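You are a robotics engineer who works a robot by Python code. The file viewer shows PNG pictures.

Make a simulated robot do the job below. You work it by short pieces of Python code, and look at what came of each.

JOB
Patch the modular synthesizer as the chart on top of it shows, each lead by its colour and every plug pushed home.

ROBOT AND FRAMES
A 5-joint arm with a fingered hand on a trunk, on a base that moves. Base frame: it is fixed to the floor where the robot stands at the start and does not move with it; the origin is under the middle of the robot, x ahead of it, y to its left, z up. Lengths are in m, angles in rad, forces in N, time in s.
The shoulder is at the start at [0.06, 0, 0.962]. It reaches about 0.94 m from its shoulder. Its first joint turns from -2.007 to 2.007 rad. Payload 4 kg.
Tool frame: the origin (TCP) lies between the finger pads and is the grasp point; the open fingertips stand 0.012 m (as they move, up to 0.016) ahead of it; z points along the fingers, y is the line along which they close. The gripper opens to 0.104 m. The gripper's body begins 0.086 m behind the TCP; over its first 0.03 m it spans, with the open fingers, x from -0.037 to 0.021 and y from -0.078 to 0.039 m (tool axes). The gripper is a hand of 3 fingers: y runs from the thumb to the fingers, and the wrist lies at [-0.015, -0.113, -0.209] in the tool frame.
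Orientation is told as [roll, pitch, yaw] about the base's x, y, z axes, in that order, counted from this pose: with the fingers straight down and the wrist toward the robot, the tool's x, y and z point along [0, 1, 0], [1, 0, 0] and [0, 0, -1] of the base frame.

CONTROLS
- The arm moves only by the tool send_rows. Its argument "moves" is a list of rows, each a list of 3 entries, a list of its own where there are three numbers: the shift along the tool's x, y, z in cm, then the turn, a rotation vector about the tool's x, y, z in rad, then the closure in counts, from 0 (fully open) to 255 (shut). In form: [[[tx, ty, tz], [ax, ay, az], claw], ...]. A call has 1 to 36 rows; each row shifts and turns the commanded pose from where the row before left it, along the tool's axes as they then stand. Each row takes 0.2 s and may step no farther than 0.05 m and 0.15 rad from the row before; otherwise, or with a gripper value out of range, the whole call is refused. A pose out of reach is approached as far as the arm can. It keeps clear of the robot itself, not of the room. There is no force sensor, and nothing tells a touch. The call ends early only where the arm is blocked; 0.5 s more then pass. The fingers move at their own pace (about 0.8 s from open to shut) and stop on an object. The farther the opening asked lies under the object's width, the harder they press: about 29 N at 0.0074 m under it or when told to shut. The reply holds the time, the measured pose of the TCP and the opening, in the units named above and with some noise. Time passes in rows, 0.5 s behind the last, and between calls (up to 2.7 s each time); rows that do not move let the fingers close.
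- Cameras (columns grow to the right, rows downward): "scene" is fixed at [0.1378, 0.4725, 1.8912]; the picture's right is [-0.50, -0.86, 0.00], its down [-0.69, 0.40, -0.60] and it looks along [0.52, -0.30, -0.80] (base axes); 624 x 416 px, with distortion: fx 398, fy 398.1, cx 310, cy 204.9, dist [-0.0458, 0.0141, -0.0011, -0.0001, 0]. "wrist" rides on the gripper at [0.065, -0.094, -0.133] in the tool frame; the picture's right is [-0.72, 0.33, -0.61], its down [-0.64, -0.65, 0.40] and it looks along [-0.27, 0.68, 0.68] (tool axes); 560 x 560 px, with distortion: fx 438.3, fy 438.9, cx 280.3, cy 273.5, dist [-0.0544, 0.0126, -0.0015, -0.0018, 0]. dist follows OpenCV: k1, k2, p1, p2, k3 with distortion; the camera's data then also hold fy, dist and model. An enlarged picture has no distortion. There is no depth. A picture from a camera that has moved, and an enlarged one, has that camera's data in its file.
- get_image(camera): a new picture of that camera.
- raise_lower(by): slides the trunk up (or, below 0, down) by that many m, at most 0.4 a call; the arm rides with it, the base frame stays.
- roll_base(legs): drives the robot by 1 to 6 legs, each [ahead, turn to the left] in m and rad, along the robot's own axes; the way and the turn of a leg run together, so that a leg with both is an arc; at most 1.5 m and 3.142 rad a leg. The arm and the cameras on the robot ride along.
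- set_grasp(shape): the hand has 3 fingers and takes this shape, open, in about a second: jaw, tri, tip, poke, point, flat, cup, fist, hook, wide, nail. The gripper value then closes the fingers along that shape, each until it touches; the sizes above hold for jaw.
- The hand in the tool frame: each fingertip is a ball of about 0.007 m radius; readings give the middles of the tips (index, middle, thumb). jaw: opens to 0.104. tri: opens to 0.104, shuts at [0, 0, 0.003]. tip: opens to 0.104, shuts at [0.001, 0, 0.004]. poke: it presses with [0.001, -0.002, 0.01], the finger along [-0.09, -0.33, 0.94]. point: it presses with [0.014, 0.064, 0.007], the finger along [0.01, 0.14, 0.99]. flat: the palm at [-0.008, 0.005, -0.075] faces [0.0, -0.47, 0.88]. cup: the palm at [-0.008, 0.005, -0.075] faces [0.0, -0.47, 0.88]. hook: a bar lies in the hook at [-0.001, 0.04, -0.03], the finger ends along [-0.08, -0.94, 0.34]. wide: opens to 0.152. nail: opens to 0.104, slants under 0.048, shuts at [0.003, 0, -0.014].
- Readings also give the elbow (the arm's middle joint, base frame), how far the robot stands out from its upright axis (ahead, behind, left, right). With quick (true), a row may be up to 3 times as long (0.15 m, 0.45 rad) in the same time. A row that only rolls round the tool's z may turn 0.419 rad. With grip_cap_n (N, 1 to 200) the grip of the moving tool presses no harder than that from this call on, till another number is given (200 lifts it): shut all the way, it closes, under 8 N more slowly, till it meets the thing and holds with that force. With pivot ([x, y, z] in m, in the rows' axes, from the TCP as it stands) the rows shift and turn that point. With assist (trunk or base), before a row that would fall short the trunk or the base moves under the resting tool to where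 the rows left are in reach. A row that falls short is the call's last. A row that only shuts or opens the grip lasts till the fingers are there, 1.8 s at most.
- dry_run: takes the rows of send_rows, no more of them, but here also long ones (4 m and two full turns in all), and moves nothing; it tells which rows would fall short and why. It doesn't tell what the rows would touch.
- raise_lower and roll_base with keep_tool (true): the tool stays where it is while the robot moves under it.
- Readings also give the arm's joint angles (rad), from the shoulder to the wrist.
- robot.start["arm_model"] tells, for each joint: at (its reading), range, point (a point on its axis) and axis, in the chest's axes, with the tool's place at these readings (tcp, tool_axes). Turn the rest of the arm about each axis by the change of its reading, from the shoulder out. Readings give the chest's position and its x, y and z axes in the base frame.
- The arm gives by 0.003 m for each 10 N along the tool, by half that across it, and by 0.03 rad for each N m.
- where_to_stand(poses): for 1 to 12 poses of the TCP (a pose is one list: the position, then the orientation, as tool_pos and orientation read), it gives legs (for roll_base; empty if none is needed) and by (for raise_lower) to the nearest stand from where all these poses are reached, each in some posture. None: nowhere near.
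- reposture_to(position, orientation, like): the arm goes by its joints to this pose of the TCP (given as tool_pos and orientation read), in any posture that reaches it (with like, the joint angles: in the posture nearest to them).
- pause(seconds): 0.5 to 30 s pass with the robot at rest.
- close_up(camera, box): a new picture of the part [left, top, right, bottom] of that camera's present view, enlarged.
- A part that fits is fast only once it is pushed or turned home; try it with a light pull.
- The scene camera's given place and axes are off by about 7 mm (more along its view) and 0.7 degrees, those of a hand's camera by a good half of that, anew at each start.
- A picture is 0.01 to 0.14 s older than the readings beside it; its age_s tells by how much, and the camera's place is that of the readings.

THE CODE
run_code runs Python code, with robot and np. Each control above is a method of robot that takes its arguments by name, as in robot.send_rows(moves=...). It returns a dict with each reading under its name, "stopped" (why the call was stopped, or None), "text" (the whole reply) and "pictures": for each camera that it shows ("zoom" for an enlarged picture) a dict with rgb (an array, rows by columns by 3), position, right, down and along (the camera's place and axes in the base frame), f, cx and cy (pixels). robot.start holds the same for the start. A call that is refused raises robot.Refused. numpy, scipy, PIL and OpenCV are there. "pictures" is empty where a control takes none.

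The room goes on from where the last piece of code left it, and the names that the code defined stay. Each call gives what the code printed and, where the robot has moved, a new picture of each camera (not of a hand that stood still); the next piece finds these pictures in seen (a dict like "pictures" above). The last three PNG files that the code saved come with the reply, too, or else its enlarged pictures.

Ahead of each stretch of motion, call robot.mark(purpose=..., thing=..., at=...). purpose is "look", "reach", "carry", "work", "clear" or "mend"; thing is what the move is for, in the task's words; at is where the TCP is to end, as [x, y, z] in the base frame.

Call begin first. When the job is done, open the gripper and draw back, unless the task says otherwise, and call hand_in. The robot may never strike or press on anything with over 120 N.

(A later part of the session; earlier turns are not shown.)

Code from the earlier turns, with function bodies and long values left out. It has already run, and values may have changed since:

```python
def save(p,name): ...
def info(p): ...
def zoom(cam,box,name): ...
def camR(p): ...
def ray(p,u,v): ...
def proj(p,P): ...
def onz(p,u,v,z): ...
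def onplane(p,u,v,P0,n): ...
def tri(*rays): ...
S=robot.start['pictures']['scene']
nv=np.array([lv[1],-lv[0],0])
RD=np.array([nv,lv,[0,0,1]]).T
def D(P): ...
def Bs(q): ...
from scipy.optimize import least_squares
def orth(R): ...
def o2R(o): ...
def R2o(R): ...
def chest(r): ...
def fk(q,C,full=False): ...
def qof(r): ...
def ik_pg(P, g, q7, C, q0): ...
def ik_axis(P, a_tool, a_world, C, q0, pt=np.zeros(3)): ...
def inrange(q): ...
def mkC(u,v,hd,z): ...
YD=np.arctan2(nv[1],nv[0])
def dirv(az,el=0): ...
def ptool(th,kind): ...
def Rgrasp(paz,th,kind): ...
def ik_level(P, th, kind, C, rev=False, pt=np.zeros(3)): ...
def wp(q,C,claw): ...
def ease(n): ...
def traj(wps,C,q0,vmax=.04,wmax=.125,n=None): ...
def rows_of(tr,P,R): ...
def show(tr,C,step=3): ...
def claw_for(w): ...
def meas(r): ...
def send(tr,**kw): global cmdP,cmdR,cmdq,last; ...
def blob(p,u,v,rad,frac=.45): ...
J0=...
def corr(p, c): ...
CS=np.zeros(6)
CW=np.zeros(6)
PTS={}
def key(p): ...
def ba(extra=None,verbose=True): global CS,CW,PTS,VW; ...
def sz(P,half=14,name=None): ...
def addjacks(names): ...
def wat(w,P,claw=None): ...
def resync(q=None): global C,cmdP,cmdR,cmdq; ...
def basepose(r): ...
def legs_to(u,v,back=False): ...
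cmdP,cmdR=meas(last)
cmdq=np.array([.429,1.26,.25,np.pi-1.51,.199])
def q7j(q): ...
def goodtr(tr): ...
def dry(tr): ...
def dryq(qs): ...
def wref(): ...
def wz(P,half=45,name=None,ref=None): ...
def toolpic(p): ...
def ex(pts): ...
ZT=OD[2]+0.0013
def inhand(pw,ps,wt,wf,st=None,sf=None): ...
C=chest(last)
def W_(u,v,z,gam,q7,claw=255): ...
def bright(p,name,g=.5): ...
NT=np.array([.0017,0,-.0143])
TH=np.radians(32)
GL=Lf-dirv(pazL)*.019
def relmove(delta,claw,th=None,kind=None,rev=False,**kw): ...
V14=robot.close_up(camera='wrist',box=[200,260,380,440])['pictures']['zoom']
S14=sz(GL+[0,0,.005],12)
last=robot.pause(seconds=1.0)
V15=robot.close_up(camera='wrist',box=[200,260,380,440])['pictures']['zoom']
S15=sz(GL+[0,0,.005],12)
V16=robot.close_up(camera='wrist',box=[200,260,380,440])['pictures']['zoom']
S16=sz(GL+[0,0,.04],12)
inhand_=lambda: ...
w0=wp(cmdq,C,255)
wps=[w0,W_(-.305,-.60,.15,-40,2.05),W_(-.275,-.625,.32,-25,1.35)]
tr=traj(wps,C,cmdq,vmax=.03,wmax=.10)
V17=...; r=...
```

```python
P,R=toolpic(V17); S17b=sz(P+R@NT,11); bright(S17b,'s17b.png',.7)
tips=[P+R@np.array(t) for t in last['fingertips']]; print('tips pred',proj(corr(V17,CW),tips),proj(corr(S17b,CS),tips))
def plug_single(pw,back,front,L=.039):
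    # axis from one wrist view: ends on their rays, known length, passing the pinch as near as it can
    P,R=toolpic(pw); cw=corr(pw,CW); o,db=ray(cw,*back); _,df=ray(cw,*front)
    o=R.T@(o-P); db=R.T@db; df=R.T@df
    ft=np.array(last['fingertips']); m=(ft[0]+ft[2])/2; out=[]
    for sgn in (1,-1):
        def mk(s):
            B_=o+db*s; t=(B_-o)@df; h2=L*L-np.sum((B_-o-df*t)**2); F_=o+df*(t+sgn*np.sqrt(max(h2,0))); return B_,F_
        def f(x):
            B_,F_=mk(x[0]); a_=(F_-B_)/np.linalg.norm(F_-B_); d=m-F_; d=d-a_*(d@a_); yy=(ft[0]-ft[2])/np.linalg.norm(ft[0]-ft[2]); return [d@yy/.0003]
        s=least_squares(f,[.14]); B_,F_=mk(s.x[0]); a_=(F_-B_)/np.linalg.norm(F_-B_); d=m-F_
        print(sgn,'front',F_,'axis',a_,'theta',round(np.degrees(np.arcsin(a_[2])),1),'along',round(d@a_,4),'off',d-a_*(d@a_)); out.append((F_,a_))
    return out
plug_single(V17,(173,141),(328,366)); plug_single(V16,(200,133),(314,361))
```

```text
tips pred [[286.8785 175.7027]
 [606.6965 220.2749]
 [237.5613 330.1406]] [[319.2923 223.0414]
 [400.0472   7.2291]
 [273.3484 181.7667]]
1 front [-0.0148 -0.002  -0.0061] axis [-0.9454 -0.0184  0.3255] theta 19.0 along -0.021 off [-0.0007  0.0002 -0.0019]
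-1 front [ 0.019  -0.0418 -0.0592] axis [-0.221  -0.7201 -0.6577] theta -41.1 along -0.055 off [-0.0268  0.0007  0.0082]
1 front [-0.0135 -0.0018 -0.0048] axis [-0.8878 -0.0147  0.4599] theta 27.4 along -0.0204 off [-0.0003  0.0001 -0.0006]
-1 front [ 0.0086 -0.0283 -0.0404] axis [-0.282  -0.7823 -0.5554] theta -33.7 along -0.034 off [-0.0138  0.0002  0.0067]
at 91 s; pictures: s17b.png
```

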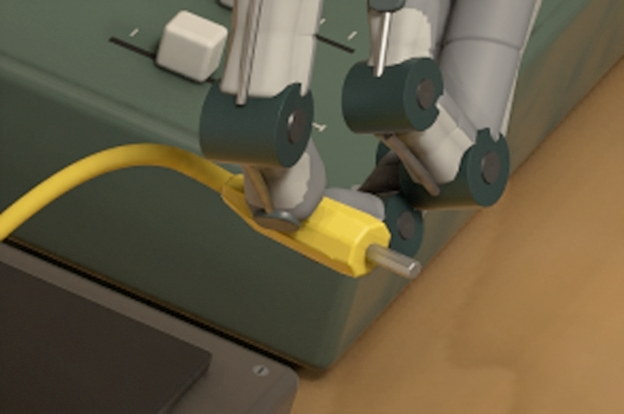

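```python
r=send([(cmdP,cmdR,255,cmdq)]*4,grip_cap_n=10); print(r['fingertips'])
V18=robot.close_up(camera='wrist',box=[200,260,380,440])['pictures']['zoom']; bright(V18,'v18.png',.7)
P,R=toolpic(V18); S18=sz(P+R@NT,11); bright(S18,'s18.png',.7)
```

```text
stopped None t 92.2 tcp [-0.2746 -0.6261  0.3198] err mm [ 0.4 -1.1 -0.2] rot [ 0.001 -0.002  0.005] open 0.0077
[[0.0031, 0.0098, -0.0139], [-0.0088, -0.003, -0.0561], [0.0038, -0.0132, -0.0156]]
at 92 s; pictures: scene, wrist, v18.png, s18.png
```

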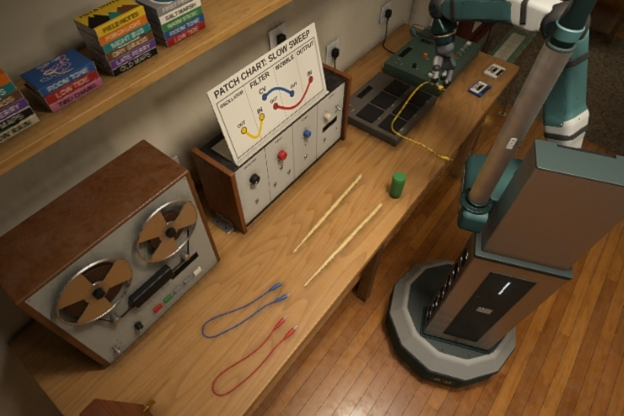

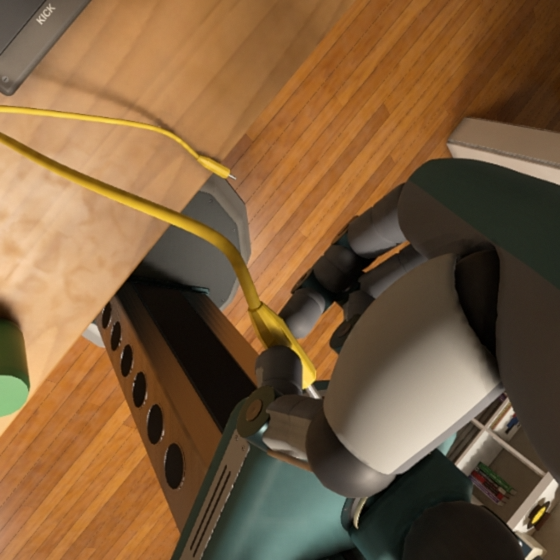

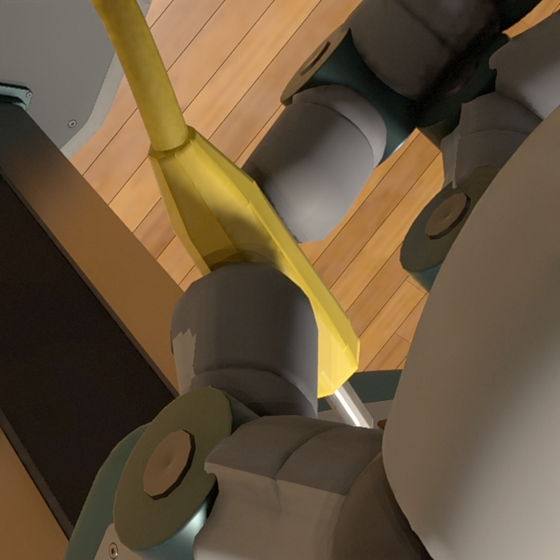

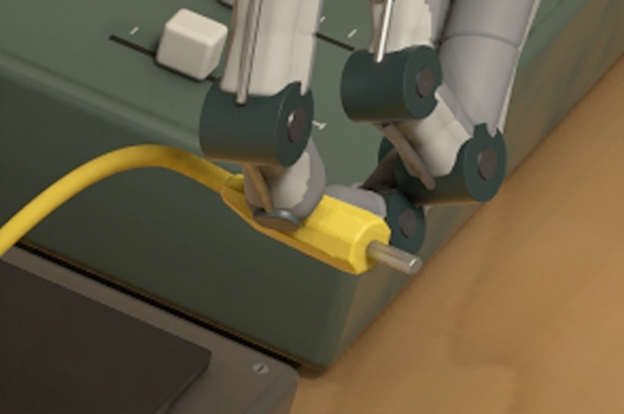

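```python
w0=wp(cmdq,C,255)
wps=[w0,W_(-.255,-.625,.44,-8,.75),W_(-.235,-.60,.53,18,-.2)]
tr=traj(wps,C,cmdq,vmax=.03,wmax=.10); print(len(tr)); show(tr,C)
if dry(tr) and goodtr(tr):
    r=send(tr); print(r['fingertips'])
    V19=robot.close_up(camera='wrist',box=[200,260,380,440])['pictures']['zoom']; bright(V19,'v19.png',.7); S19=zoom('scene',[330,0,530,200],'s19.png')
```

```text
22
tcp [-0.2742 -0.6252  0.3249] wrist [-0.1966 -0.6868  0.5419] cam [-0.1503 -0.6495  0.4466] q [-0.9   0.33  1.63  1.62  1.33] 255
tcp [-0.2667 -0.6264  0.3707] wrist [-0.2032 -0.6844  0.5932] cam [-0.1545 -0.6343  0.5052] q [-0.9   0.27  1.55  1.64  1.13] 255
tcp [-0.2582 -0.626   0.4208] wrist [-0.2121 -0.6767  0.6493] cam [-0.1665 -0.6119  0.5697] q [-0.91  0.23  1.46  1.66  0.88] 255
tcp [-0.2524 -0.6235  0.4559] wrist [-0.2231 -0.6649  0.6889] cam [-0.1867 -0.5889  0.6147] q [-0.93  0.19  1.39  1.64  0.63] 255
tcp [-0.2469 -0.619   0.4852] wrist [-0.2349 -0.6496  0.7214] cam [-0.2115 -0.5671  0.6489] q [-0.95  0.16  1.34  1.61  0.39] 255
tcp [-0.2416 -0.6126  0.5089] wrist [-0.2481 -0.6319  0.7465] cam [-0.2395 -0.5483  0.672 ] q [-0.99  0.12  1.32  1.56  0.15] 255
tcp [-0.2371 -0.6048  0.525 ] wrist [-0.2635 -0.6131  0.7618] cam [-0.2687 -0.534   0.6823] q [-1.03  0.08  1.33  1.48 -0.08] 255
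tcp [-0.235 -0.6    0.53 ] wrist [-0.2727 -0.603   0.7655] cam [-0.2843 -0.5284  0.6823] q [-1.05  0.05  1.35  1.43 -0.2 ] 255
every row is in reach
stopped None t 97.0 tcp [-0.2347 -0.6011  0.5304] err mm [ 0.3 -1.1  0.4] rot [0.001 0.001 0.   ] open 0.0077
[[0.0031, 0.0098, -0.0139], [-0.0088, -0.003, -0.0561], [0.0031, -0.0122, -0.0153]]
at 98 s; pictures: scene, wrist, v19.png, s19.png
```

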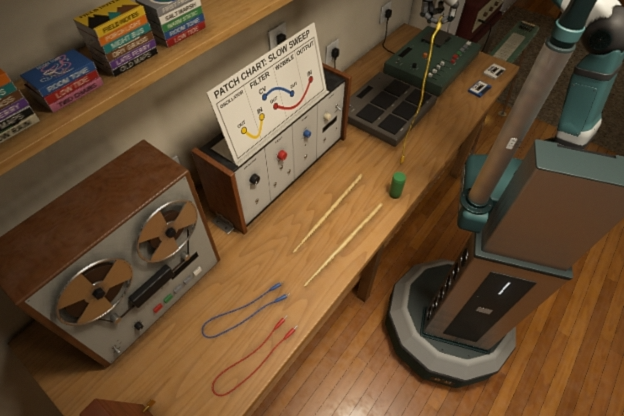

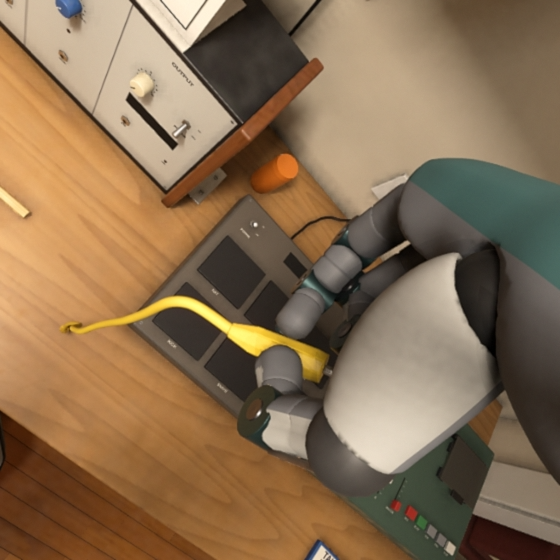

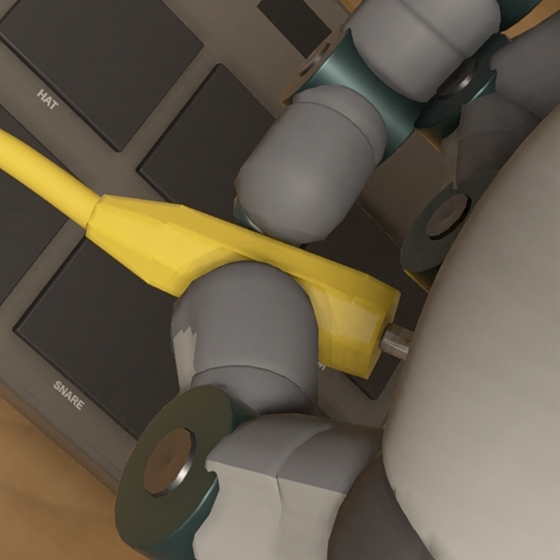

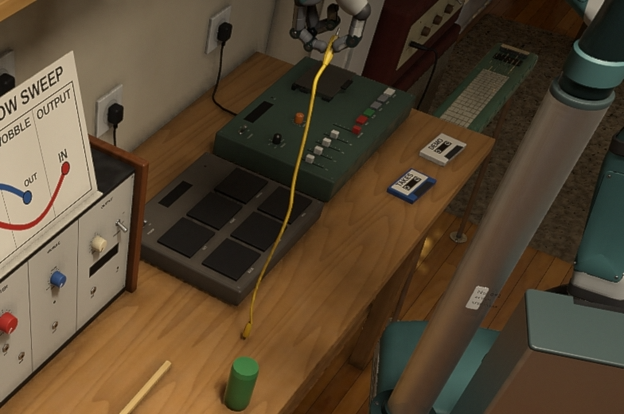

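```python
def inplane_x(pic,corrv,uv,x,P,R): return R.T@(onplane(corr(pic,corrv),*uv,P+R[:,0]*x,R[:,0])-P)
P,R=toolpic(V14); P=P+[0,0,.0015]
for n,uv,x in [('midDIP',(343,168),-.0155),('midPIP',(466,193),-.0165),('idxDIP',(460,225),-.005),('idxPIP',(541,148),-.006),('thbIP',(156,181),-.006),('thbMCP',(161,35),0.002)]:
    print(n,inplane_x(S14,CS,uv,x,P,R))
print('ring radius',31/S14['f']*1.44)
P,R=toolpic(V14)
for x in (-.003,-.001,.001): print('midDIP +x face',x,inplane_x(V14,CW,(413,209),x,P,R), 'squeezed',inplane_x(V18,CW,(447,212),x,*toolpic(V18)))
plug_single(V19,(95,215),(385,337))
cw=corr(seen['wrist'],CW); cs=corr(S19,CS)
X,e=tri(ray(cw,66,327),ray(cs,247,333)); print('free plug',D(X),e)
V19b=zoom('wrist',[30,280,130,380],'v19b.png'); S19b=zoom('scene',[388,135,420,180],'s19b.png')
```

```text
midDIP [-0.0155  0.0026 -0.0325]
midPIP [-0.0165  0.0318 -0.0312]
idxDIP [-0.005   0.034  -0.0205]
idxPIP [-0.006   0.0482 -0.0423]
thbIP [-0.006  -0.0388 -0.0202]
thbMCP [ 0.002  -0.0439 -0.0541]
ring radius 0.007453665052596426
midDIP +x face -0.003 [-0.003   0.0041 -0.0307] squeezed [-0.003   0.0009 -0.037 ]
midDIP +x face -0.001 [-0.001   0.0011 -0.0336] squeezed [-0.001  -0.002  -0.0398]
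midDIP +x face 0.001 [ 0.001  -0.0018 -0.0366] squeezed [ 0.001  -0.0049 -0.0426]
1 front [-0.0165  0.0014 -0.0135] axis [-0.9538  0.1567 -0.2562] theta -14.8 along -0.0188 off [ 0.0016  0.0004 -0.0059]
-1 front [-0.0126 -0.0033 -0.0191] axis [-0.7818 -0.1138 -0.6131] theta -37.8 along -0.0153 off [ 0.0038  0.0003 -0.0049]
free plug [-0.2363 -0.5672  0.0231] [0.0025, 0.0025]
at 99 s; pictures: v19b.png, s19b.png
```

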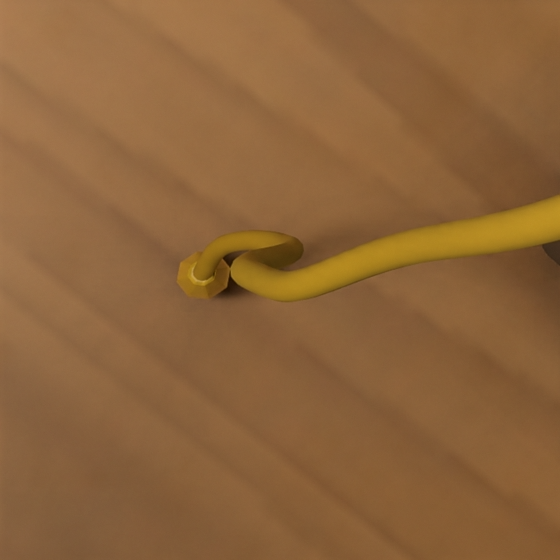

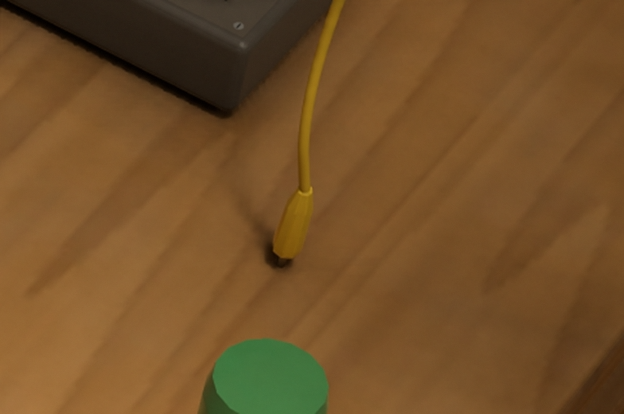

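```python
robot.mark(purpose='carry',thing='yellow lead, to lay it before its jacks',at=[float(x) for x in Bs([-.10,-.17,.02])])
last=robot.raise_lower(by=.13); print(last['opening'],last['text'].split('\n')[-1])
if last['opening']>.005:
    lg=legs_to(-.725,-.03,back=True); print(lg)
    last=robot.roll_base(legs=lg); print(last['text']); print(basepose(last),D(last['tool_pos']))
    V20=robot.close_up(camera='wrist',box=[200,260,380,440])['pictures']['zoom']; bright(V20,'v20.png',.7)
```

```text
0.0077 chest axes: [[0.6894, -0.7244, -0.0001], [0.7244, 0.6894, -0.0004], [0.0003, 0.0002, 1.0]]
[[0, -0.31937414295582656], [-0.4676589548456263, 0]]
t: 104.8
tool_pos: [0.6658, -0.0892, 1.4598]
orientation: [-0.064, 0.34, 0.088]
opening: 0.0077
shape: nail
fingertips: [[0.0031, 0.0098, -0.0139], [-0.0088, -0.003, -0.0561], [0.0021, -0.0126, -0.0153]]
joint angles: [-1.047, 0.049, 0.0, 1.344, 0.0, 1.436, -0.204]
elbow: [0.2875, -0.0702, 1.5945]
trunk travel left (down, up): [-0.772, 0.218]
robot x, y, heading: [0.2059, -0.0048, -1.131]
stands out: [0.324, 0.286, 0.446, 0.326]
chest position: [0.2082, -0.0083, 1.2577]
chest axes: [[0.4266, -0.9045, -0.0008], [0.9045, 0.4266, -0.0002], [0.0005, -0.0006, 1.0]]
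(np.float64(-0.7245092281815074), np.float64(-0.032899223416730364), np.float64(-1.4970400389023328)) [-0.3253 -0.2763  0.6598]
at 105 s; pictures: scene, wrist, v20.png
```

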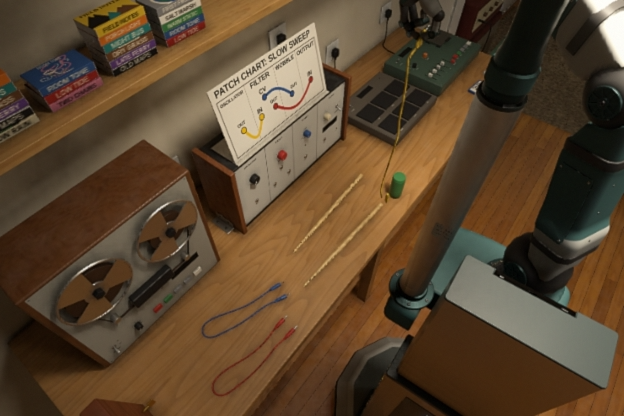

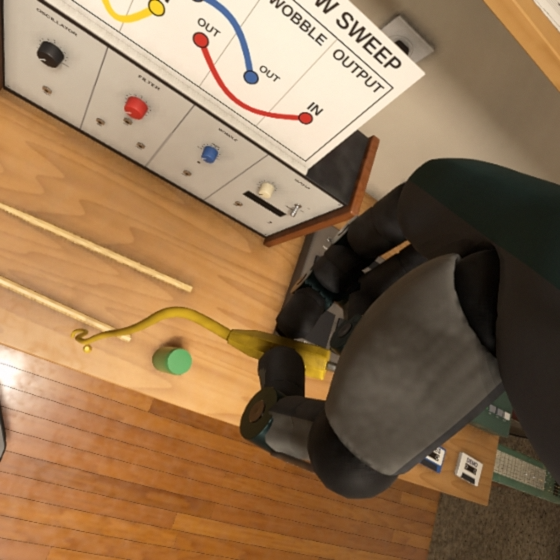

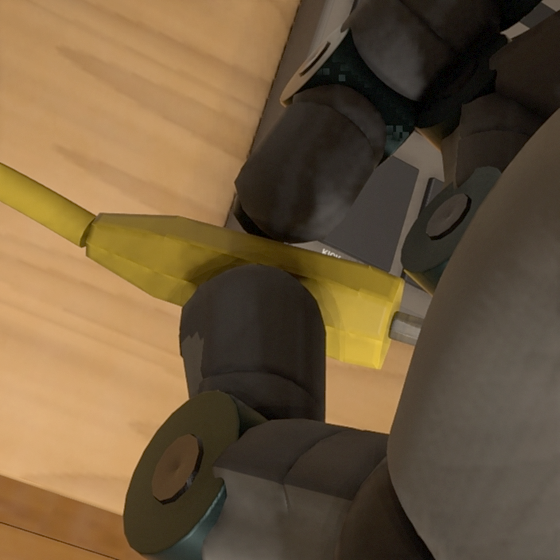

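```python
resync()
V21=zoom('wrist',[50,290,150,390],'v21.png'); S21=zoom('scene',[362,165,412,215],'s21.png'); V21s=zoom('wrist',[420,0,560,140],'v21s.png')
print(info(V21s))
```

```text
{'position': array([ 0.6126, -0.0204,  1.613 ]), 'right': array([ 0.5839, -0.6283,  0.5141]), 'down': array([-0.6752, -0.7275, -0.1222]), 'along': array([ 0.4507, -0.2758, -0.849 ]), 'f': 1635.5, 'cx': -527.6, 'cy': 1059.7, 'age_s': 0.075}
at 109 s; pictures: v21.png, s21.png, v21s.png
```

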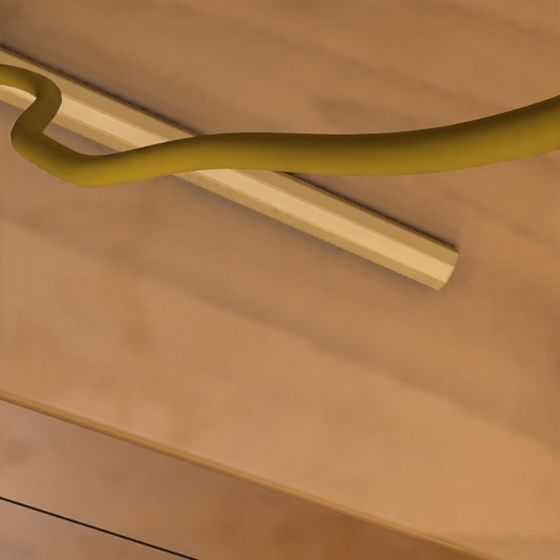

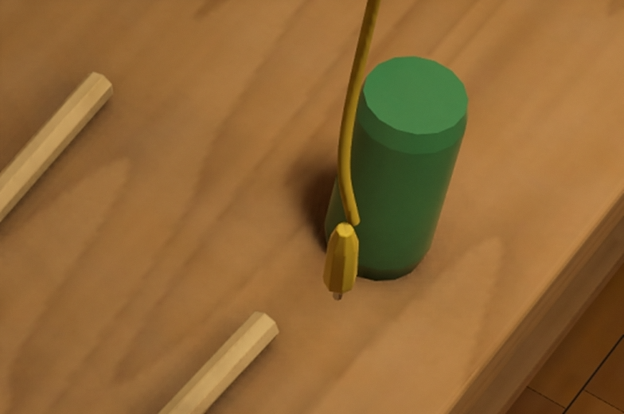

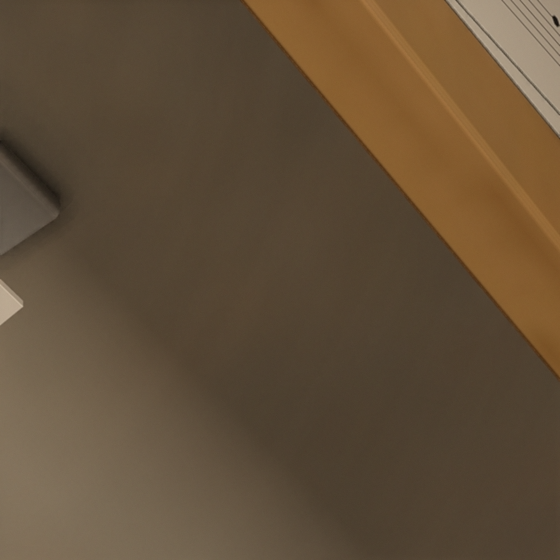

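```python
cw=corr(V21s,CW); Sc=corr(S,CS)
n_new=dirv(0.383-YD)
for uu in (-.05,0,.05,.1):
    P0=Bs([uu,0,0]); print(uu,[D(onplane(cw,*uv,P0,n_new)) for uv in [(245,0),(560,378)]],[D(onplane(Sc,*uv,P0,n_new))[2].round(4) for uv in [(0,176),(150,88),(290,5)]])
X,e=tri(ray(corr(S21,CS),338,298),(cmdP+RD@np.array([-.01,.03,0]),np.array([0,0,-1.]))); print(D(X),e)
print(D(cmdP),D(cmdP+cmdR@NT),cmdq)
print('p az',np.degrees(np.arctan2(*(RD.T@cmdR@np.array([-1,0,0]))[[1,0]])),'g in tool',cmdR.T@np.array([0,0,-1]))
for i in range(3):
    last=robot.pause(seconds=.5); zoom('scene',[362,165,412,215],'s2%d.png'%i)
```

```text
-0.05 [array([-0.0442, -0.3426,  0.6576]), array([-0.0423, -0.4536,  0.6569])] [np.float64(0.6838), np.float64(0.6785), np.float64(0.6777)]
0 [array([ 0.0062, -0.3669,  0.6327]), array([ 0.0084, -0.4961,  0.6319])] [np.float64(0.6474), np.float64(0.6416), np.float64(0.6408)]
0.05 [array([ 0.0566, -0.3912,  0.6077]), array([ 0.0591, -0.5385,  0.6068])] [np.float64(0.611), np.float64(0.6047), np.float64(0.6039)]
0.1 [array([ 0.107 , -0.4155,  0.5828]), array([ 0.1099, -0.581 ,  0.5818])] [np.float64(0.5746), np.float64(0.5679), np.float64(0.5669)]
[-0.3457 -0.2517  0.1869] [0.0104, 0.0104]
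[-0.326  -0.278   0.6587] [-0.3207 -0.2768  0.672 ] [-1.047  0.049  1.344  1.436 -0.204]
p az -104.59102361338763 g in tool [0.0616 0.3325 0.9411]
at 116 s; pictures: scene, wrist, s20.png, s21.png, s22.png
```

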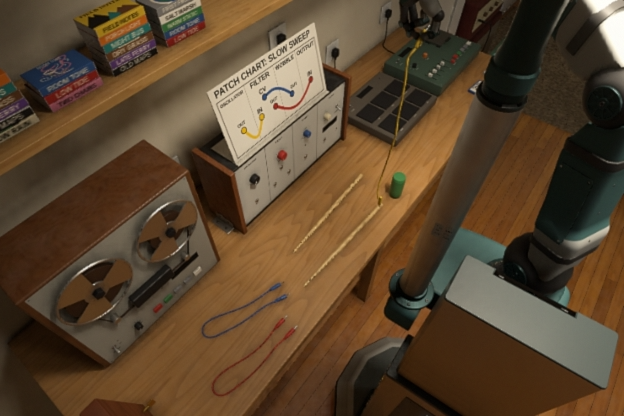

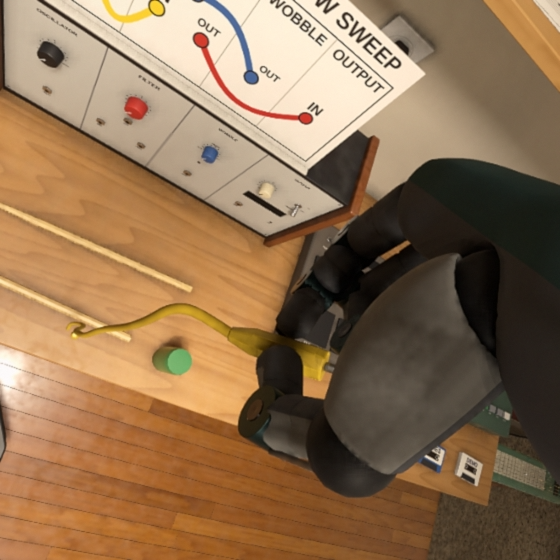

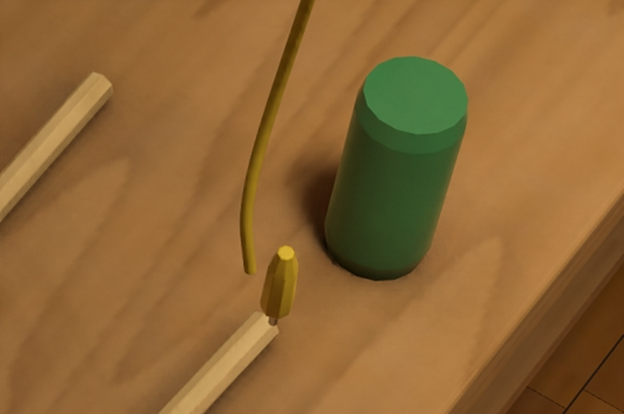

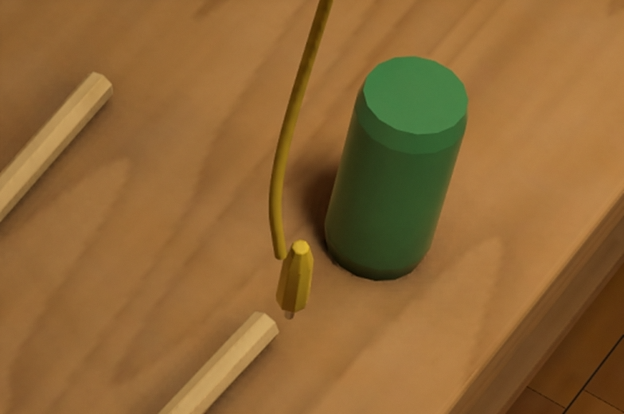

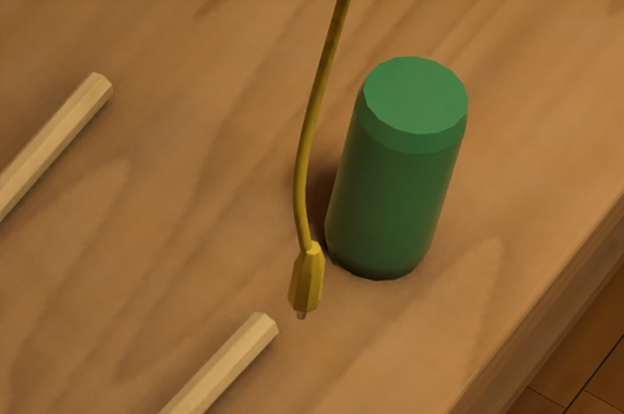

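```python
def Wp(u,v,z,gam,q7,claw=255,pt=None):
    # waypoint given by the pinch point
    pt=NT if pt is None else pt
    P=Bs([u,v,z]); g=np.pi-np.radians(gam); T=P.copy(); q=np.array([cmdq[0],.7,1.3,g-2.,q7])
    for _ in range(4):
        q,e=ik_pg(T,g,q7,C,q); T=P-fk(q,C)[1]@pt
    return np.r_[T,g,q7,claw]
w0=wp(cmdq,C,255)
tr=traj([w0,Wp(-.19,-.175,.635,27,-.2),Wp(-.072,-.095,.565,35,-.2)],C,cmdq,vmax=.022,wmax=.08); n1=len(tr)
tr+=traj([Wp(-.072,-.095,.565,35,-.2),Wp(-.075,-.098,.535,35,-.2),Wp(-.14,-.16,.495,32,-.2),Wp(-.245,-.255,.38,25,-.45)],C,tr[-1][3],vmax=.025,wmax=.08)
print(n1,len(tr)); show(tr,C)
print(dry(tr),goodtr(tr))
```

```text
19 35
tcp [-0.3135 -0.2682  0.6568] wrist [-0.3533 -0.2592  0.8917] cam [-0.3424 -0.1848  0.8083] q [-1.08  0.06  1.34  1.42 -0.2 ] 255
tcp [-0.2693 -0.2341  0.6469] wrist [-0.3216 -0.2255  0.8794] cam [-0.3142 -0.1518  0.7951] q [-1.18  0.1   1.32  1.34 -0.2 ] 255
tcp [-0.2208 -0.1982  0.6316] wrist [-0.2867 -0.1919  0.8607] cam [-0.2815 -0.1187  0.7757] q [-1.28  0.17  1.29  1.24 -0.2 ] 255
tcp [-0.1724 -0.1639  0.6126] wrist [-0.2514 -0.1612  0.8376] cam [-0.2472 -0.0885  0.7521] q [-1.36  0.25  1.25  1.14 -0.2 ] 255
tcp [-0.1253 -0.1322  0.5871] wrist [-0.2165 -0.1336  0.8075] cam [-0.2122 -0.0611  0.7218] q [-1.42  0.35  1.21  1.04 -0.2 ] 255
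tcp [-0.0837 -0.1055  0.5594] wrist [-0.1852 -0.1109  0.7751] cam [-0.1802 -0.0384  0.6895] q [-1.47  0.44  1.16  0.94 -0.2 ] 255
tcp [-0.0722 -0.0985  0.5454] wrist [-0.1765 -0.1049  0.7597] cam [-0.1712 -0.0324  0.6742] q [-1.48  0.47  1.16  0.9  -0.2 ] 255
tcp [-0.0924 -0.1178  0.5037] wrist [-0.1945 -0.1211  0.7193] cam [-0.1879 -0.0487  0.6337] q [-1.45  0.41  1.36  0.77 -0.2 ] 255
tcp [-0.1427 -0.1646  0.4799] wrist [-0.2355 -0.1605  0.6995] cam [-0.2264 -0.0885  0.6139] q [-1.37  0.31  1.57  0.71 -0.2 ] 255
tcp [-0.1877 -0.2057  0.44  ] wrist [-0.2693 -0.1942  0.6638] cam [-0.2618 -0.1241  0.5764] q [-1.28  0.26  1.74  0.63 -0.25] 255
tcp [-0.2283 -0.2421  0.3937] wrist [-0.2966 -0.2232  0.6215] cam [-0.2964 -0.1568  0.531 ] q [-1.21  0.25  1.88  0.55 -0.37] 255
tcp [-0.2482 -0.2595  0.3667] wrist [-0.3088 -0.2371  0.5962] cam [-0.314  -0.173   0.5042] q [-1.17  0.27  1.94  0.5  -0.45] 255
every row is in reach
True True
at 119 s; pictures: scene, wrist
```

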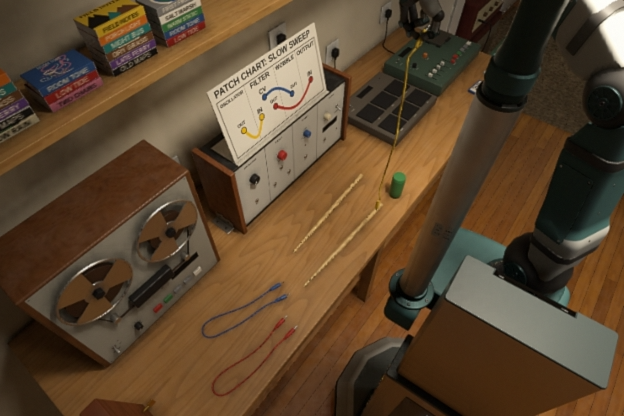

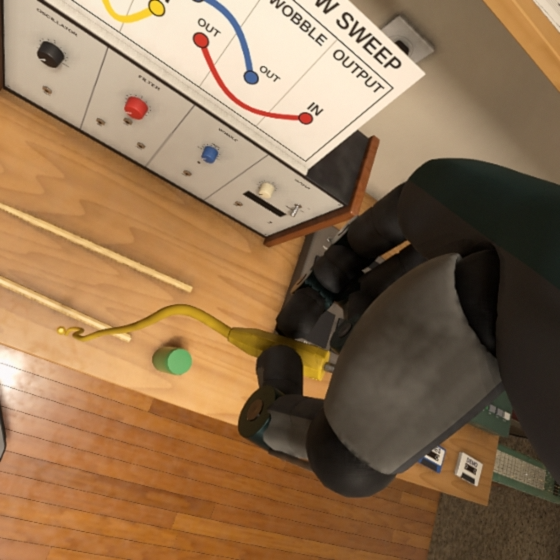

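```python
tr=traj([w0,Wp(-.19,-.17,.635,27,-.45),Wp(-.065,-.085,.57,35,-.7)],C,cmdq,vmax=.022,wmax=.08); n1=len(tr)
tr+=traj([Wp(-.065,-.085,.57,35,-.7),Wp(-.068,-.088,.54,35,-.72),Wp(-.135,-.155,.50,32,-.8),Wp(-.24,-.255,.385,25,-1.0)],C,tr[-1][3],vmax=.025,wmax=.08)
print(n1,len(tr))
if len(tr)<=36 and dry(tr) and goodtr(tr):
    r=send(tr); print(r['fingertips'])
    V22=robot.close_up(camera='wrist',box=[200,260,380,440])['pictures']['zoom']; bright(V22,'v22.png',.7); S22=zoom('scene',[230,100,410,250],'s22.png')
```

```text
19 35
every row is in reach
stopped None t 129.6 tcp [-0.2409 -0.2625  0.3735] err mm [-0.4  0.9  0.2] rot [ 0.001 -0.     0.002] open 0.0066
[[0.0037, 0.0096, -0.0143], [-0.0088, -0.003, -0.0561], [0.0017, -0.0135, -0.0145]]
at 130 s; pictures: scene, wrist, v22.png, s22.png
```

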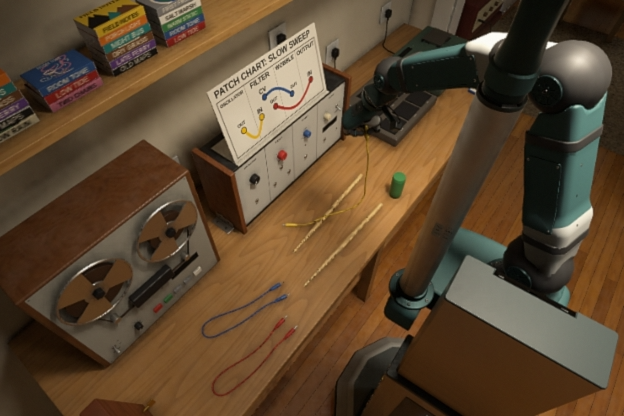

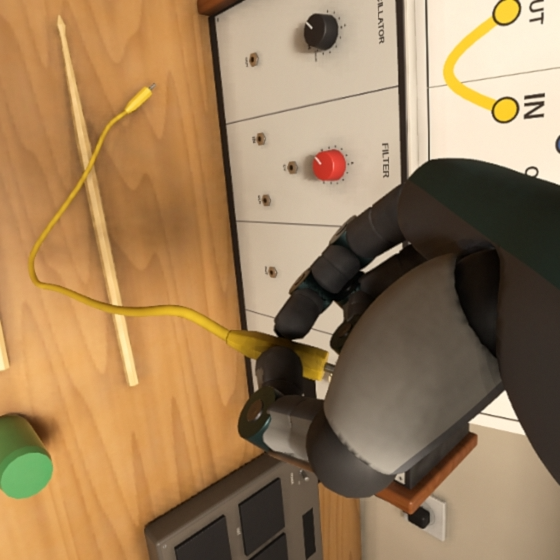

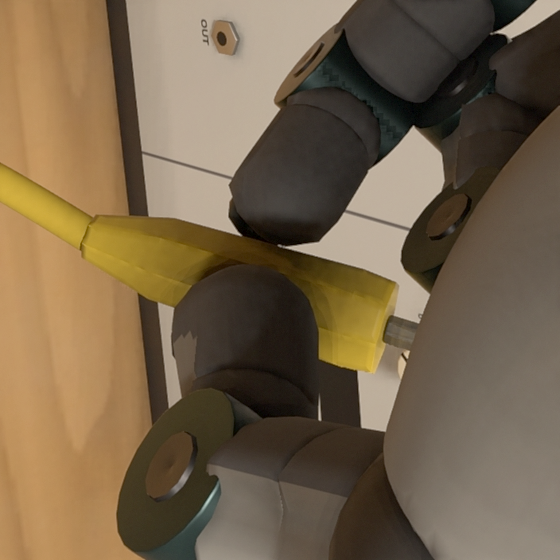

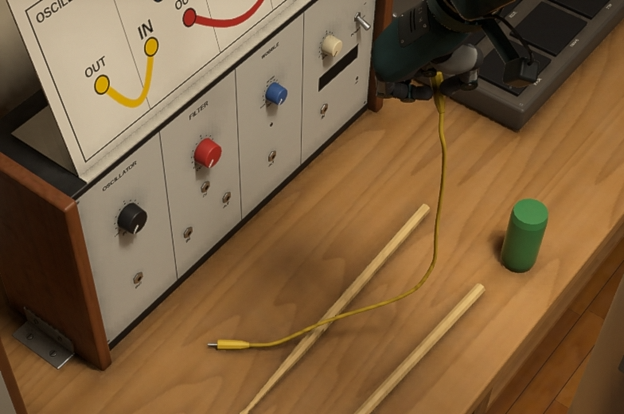

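```python
addjacks(['osc','fin','fcv','fout','wout'])
ba(ex,verbose=False)
for n in J0: print(n,D(PTS[n]))
w0=wp(cmdq,C,255)
tr=traj([w0,Wp(-.265,-.32,.25,18,-1.5),Wp(-.215,-.315,.12,12,-2.05),Wp(-.135,-.24,.05,8,-2.45),Wp(-.11,-.215,.031,7,-2.5)],C,cmdq,vmax=.03,wmax=.11); print(len(tr)); show(tr,C)
P,R=tr[-1][:2]
for n,t in dict(idxDIP=[.002,.034,-.0205],midPIP=[-.009,.032,-.031],idxPIP=[.002,.048,-.042],flange=[-.055,-.059,-.137]).items(): print(n,D(P+R@np.array(t)))
if dry(tr) and goodtr(tr):
    r=send(tr); print(r['fingertips'])
    V23=robot.close_up(camera='wrist',box=[200,260,380,440])['pictures']['zoom']; bright(V23,'v23.png',.7); S23=zoom('scene',[265,165,385,245],'s23.png')
```

```text
osc [280.1 282.1] [270.2 282.5] dia mm 5.73
fin [280.3 281.3] [269.1 282.5] dia mm 5.31
fcv [279.1 281. ] [268.2 282. ] dia mm 5.34
fout [279.8 280.6] [268.  281.5] dia mm 5.03
wout [280.  279.7] [267.6 280.4] dia mm 4.85
osc [ 0.0042 -0.0644  0.0844]
fin [ 0.0056 -0.1524  0.0844]
fcv [ 0.0062 -0.1884  0.1344]
fout [ 0.0068 -0.2244  0.0844]
wout [ 0.0083 -0.3146  0.0844]
oin [ 0.0101 -0.4248  0.0844]
21
tcp [-0.2506 -0.2899  0.3383] wrist [-0.3041 -0.2442  0.5662] cam [-0.3488 -0.2206  0.4659] q [-1.16  0.33  1.94  0.47 -1.12] 255
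tcp [-0.2637 -0.3269  0.2632] wrist [-0.3041 -0.2746  0.4923] cam [-0.3617 -0.2681  0.3962] q [-1.09  0.49  1.94  0.37 -1.41] 255
tcp [-0.2523 -0.3299  0.1878] wrist [-0.2876 -0.2754  0.4173] cam [-0.3521 -0.2929  0.3271] q [-1.1   0.69  1.88  0.3  -1.71] 255
tcp [-0.2179 -0.3261  0.1222] wrist [-0.2531 -0.2721  0.3518] cam [-0.315  -0.3132  0.2677] q [-1.14  0.9   1.72  0.3  -1.99] 255
tcp [-0.1787 -0.3     0.0776] wrist [-0.2173 -0.2497  0.3075] cam [-0.2677 -0.3112  0.2283] q [-1.2   1.05  1.56  0.35 -2.24] 255
tcp [-0.1293 -0.2484  0.0417] wrist [-0.172  -0.2052  0.2724] cam [-0.2051 -0.2809  0.1965] q [-1.3   1.2   1.35  0.45 -2.44] 255
tcp [-0.1014 -0.2201  0.0206] wrist [-0.1439 -0.1805  0.2519] cam [-0.1702 -0.2598  0.177 ] q [-1.35  1.3   1.19  0.53 -2.5 ] 255
idxDIP [-0.13   -0.1936  0.0126]
midPIP [-0.1267 -0.1824  0.0225]
idxPIP [-0.1479 -0.1764  0.0189]
flange [-0.1049 -0.1538  0.1651]
every row is in reach
stopped None t 134.3 tcp [-0.1017 -0.2196  0.0207] err mm [-0.3  0.5  0.1] rot [-0.002  0.001 -0.   ] open 0.0071
[[0.0037, 0.0096, -0.0143], [-0.0094, -0.003, -0.0566], [0.0021, -0.0122, -0.0145]]
at 135 s; pictures: scene, wrist, v23.png, s23.png
```

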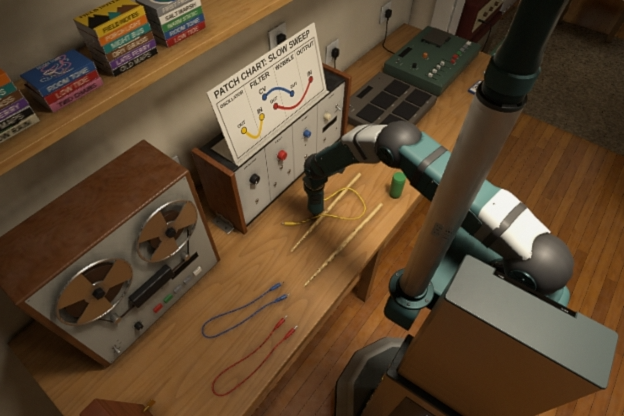

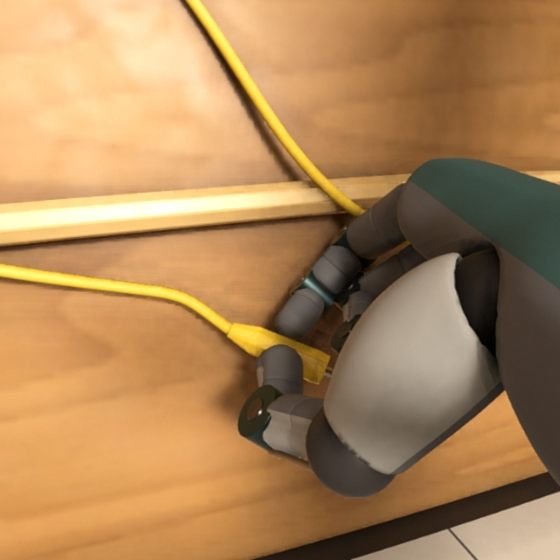

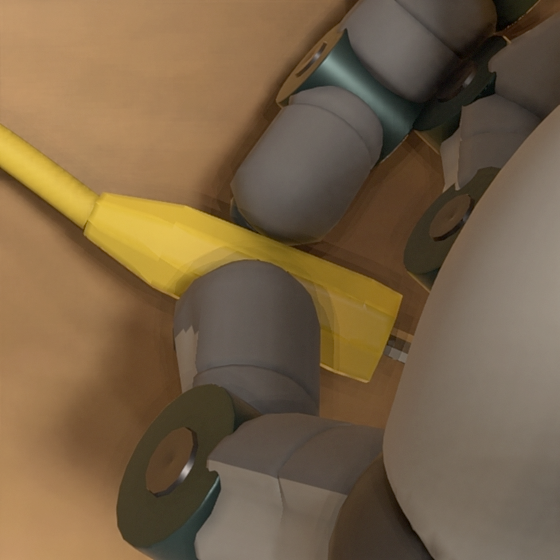

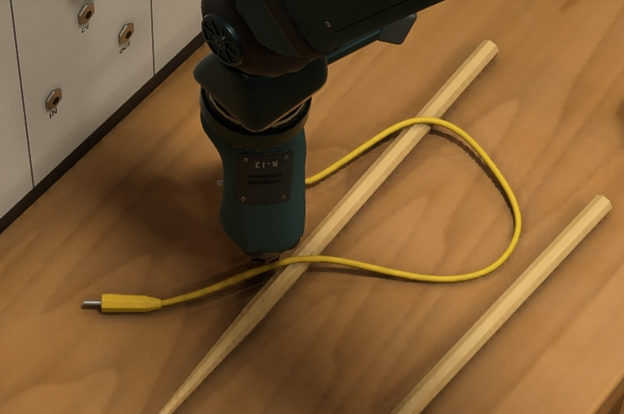

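```python
def plug_scene(p,tip,front,back,z=None):
    cs=corr(p,CS); z=ZT+.0055 if z is None else z
    T,F,B_=[onz(cs,*uv,z) for uv in (tip,front,back)]; d=D(T)-D(B_); paz=np.arctan2(d[1],d[0])
    print('tip',D(T),'front',D(F),'back',D(B_),'az',round(np.degrees(paz),1),'len',np.linalg.norm(T-B_).round(4)); return F,paz
Sz=sz(Bs([-.115,-.085,.006]),11,'sz.png')
F1,paz1=plug_scene(S23,(82,304),(102,303),(161,304))
TH=np.radians(33)
G1=F1-dirv(paz1)*.021
for th in (30,33,36):
    q,paz,e=ik_level(G1,np.radians(th),'B',C,pt=NT); print(th,q.round(2),np.degrees(paz))
```

```text
tip [-0.0736 -0.0822  0.0068] front [-0.083  -0.0909  0.0068] back [-0.1127 -0.1141  0.0068] az 39.3 len 0.0505
30 [-1.43  1.33  1.56 -0.56  0.76] 52.933736373856696
33 [-1.43  1.34  1.57 -0.61  0.82] 50.60169790516394
36 [-1.43  1.36  1.57 -0.66  0.88] 48.476582237095236
at 135 s; pictures: sz.png
```

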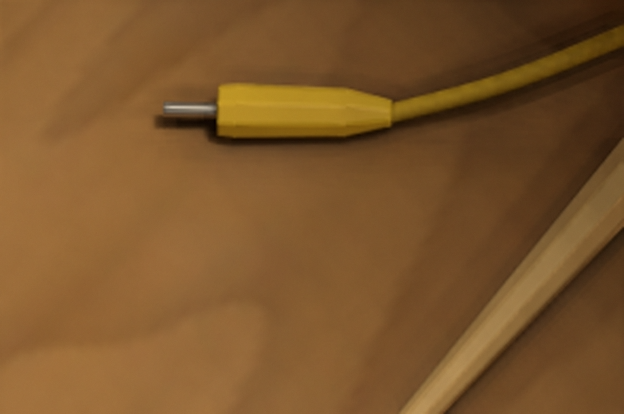

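```python
F1,paz1=plug_scene(Sz,(163,111),(218,111),(392,113))
G1=F1-dirv(paz1)*.021
OPN=claw_for(.022)
robot.mark(purpose='clear',thing='yellow lead, laid before its jacks',at=[float(x) for x in cmdP+[0,0,.06]])
r=send([(cmdP,cmdR,claw_for(.014),cmdq),(cmdP,cmdR,OPN,cmdq)]); print(r['fingertips'])
V24=robot.close_up(camera='wrist',box=[170,230,410,470])['pictures']['zoom']; bright(V24,'v24.png',.7)
```

```text
tip [-0.0735 -0.083   0.0068] front [-0.0829 -0.0906  0.0068] back [-0.1128 -0.1144  0.0068] az 38.7 len 0.0502
stopped None t 135.9 tcp [-0.1018 -0.2196  0.0209] err mm [-0.4  0.5  0.3] rot [-0.002  0.001 -0.   ] open 0.0213
[[0.002, 0.0179, -0.0125], [-0.0093, -0.0036, -0.0486], [0.0033, -0.0189, -0.0149]]
at 136 s; pictures: scene, wrist, v24.png
```

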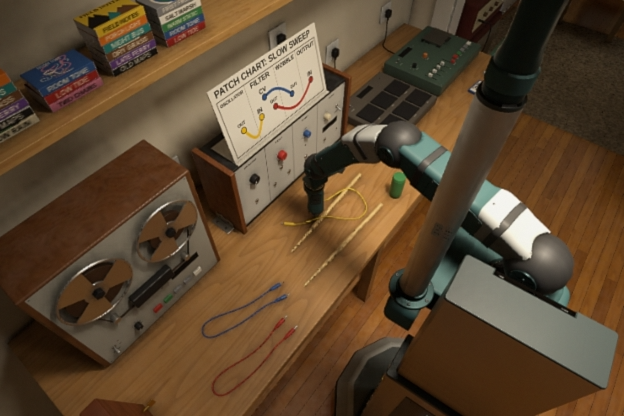

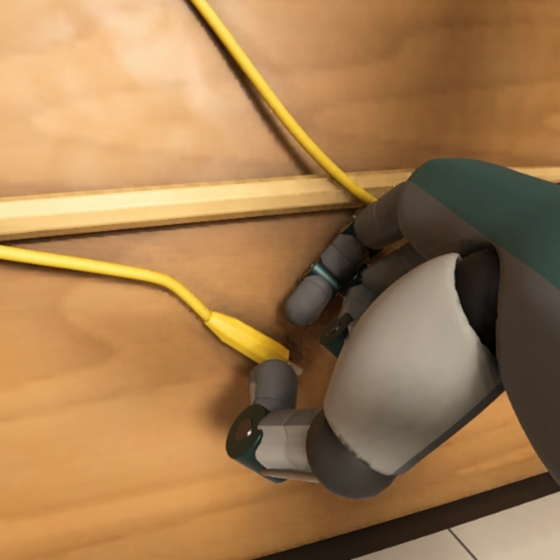

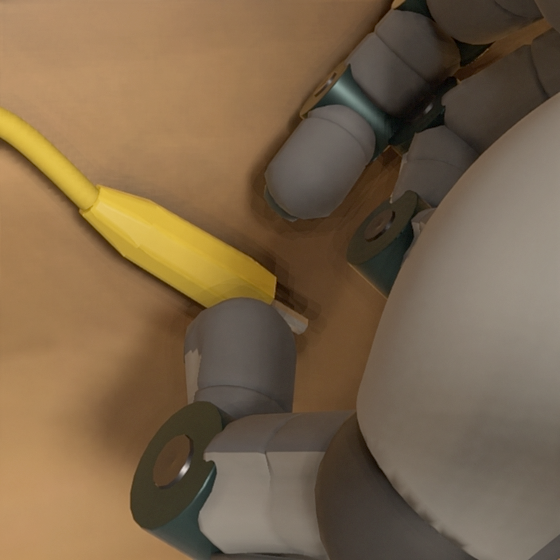

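```python
qp,paz,e=ik_level(G1+[0,0,.04],TH,'B',C,pt=NT); print(qp,np.degrees(paz),e)
w0=wp(cmdq,C,OPN)
tr=traj([w0,Wp(-.112,-.21,.075,9,-2.35,OPN),Wp(-.125,-.16,.11,25,-.9,OPN),wp(qp,C,OPN)],C,cmdq,vmax=.03,wmax=.14); print(len(tr)); show(tr,C)
robot.mark(purpose='reach',thing='plug of the yellow lead for OSCILLATOR OUT',at=[float(x) for x in G1])
if len(tr)<=36 and dry(tr) and goodtr(tr):
    r=send(tr); print(r['fingertips'])
    V25=wz(G1,70,ref=wref()); bright(V25,'v25.png',.7); S25=sz(G1+[0,0,.015],14,'s25.png')
```

```text
[-1.4343  1.2318  1.6581 -0.5854  0.8224] 50.64360514690748 1.4514925463632687e-13
28
tcp [-0.1017 -0.2196  0.0271] wrist [-0.1446 -0.1797  0.2583] cam [-0.1719 -0.2584  0.1831] q [-1.35  1.28  1.21  0.52 -2.48] 201
tcp [-0.1061 -0.2123  0.0721] wrist [-0.1532 -0.169   0.3018] cam [-0.1934 -0.237   0.2221] q [-1.37  1.15  1.33  0.47 -2.22] 201
tcp [-0.1155 -0.1982  0.0875] wrist [-0.1664 -0.1551  0.3164] cam [-0.2207 -0.1973  0.2278] q [-1.39  1.09  1.43  0.36 -1.8 ] 201
tcp [-0.1232 -0.1839  0.0951] wrist [-0.1786 -0.1468  0.3241] cam [-0.2349 -0.1568  0.2275] q [-1.4   1.04  1.5   0.26 -1.39] 201
tcp [-0.1252 -0.1705  0.0979] wrist [-0.1895 -0.1438  0.326 ] cam [-0.2344 -0.1206  0.2257] q [-1.41  1.02  1.55  0.15 -0.98] 201
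tcp [-0.1206 -0.1578  0.0956] wrist [-0.2001 -0.1438  0.32  ] cam [-0.2215 -0.0916  0.2229] q [-1.41  1.01  1.59  0.03 -0.59] 201
tcp [-0.1148 -0.1432  0.0863] wrist [-0.2155 -0.1424  0.3025] cam [-0.2055 -0.07    0.2173] q [-1.41  1.03  1.64 -0.12 -0.19] 201
tcp [-0.108  -0.1267  0.0702] wrist [-0.2343 -0.1383  0.2721] cam [-0.1911 -0.0569  0.2079] q [-1.41  1.08  1.67 -0.29  0.21] 201
tcp [-0.1    -0.1088  0.048 ] wrist [-0.2537 -0.1305  0.2291] cam [-0.1817 -0.0525  0.1926] q [-1.42  1.17  1.68 -0.48  0.61] 201
tcp [-0.0952 -0.0988  0.0339] wrist [-0.2632 -0.1248  0.2011] cam [-0.1793 -0.0531  0.1808] q [-1.43  1.23  1.66 -0.59  0.82] 201
every row is in reach
stopped None t 143.1 tcp [-0.096  -0.0979  0.0355] err mm [-0.8  1.   1.6] rot [ 0.004 -0.005  0.   ] open 0.0216
[[0.002, 0.0179, -0.0125], [-0.0093, -0.0036, -0.0486], [0.0033, -0.0189, -0.0149]]
at 143 s; pictures: scene, wrist, v25.png, s25.png
```

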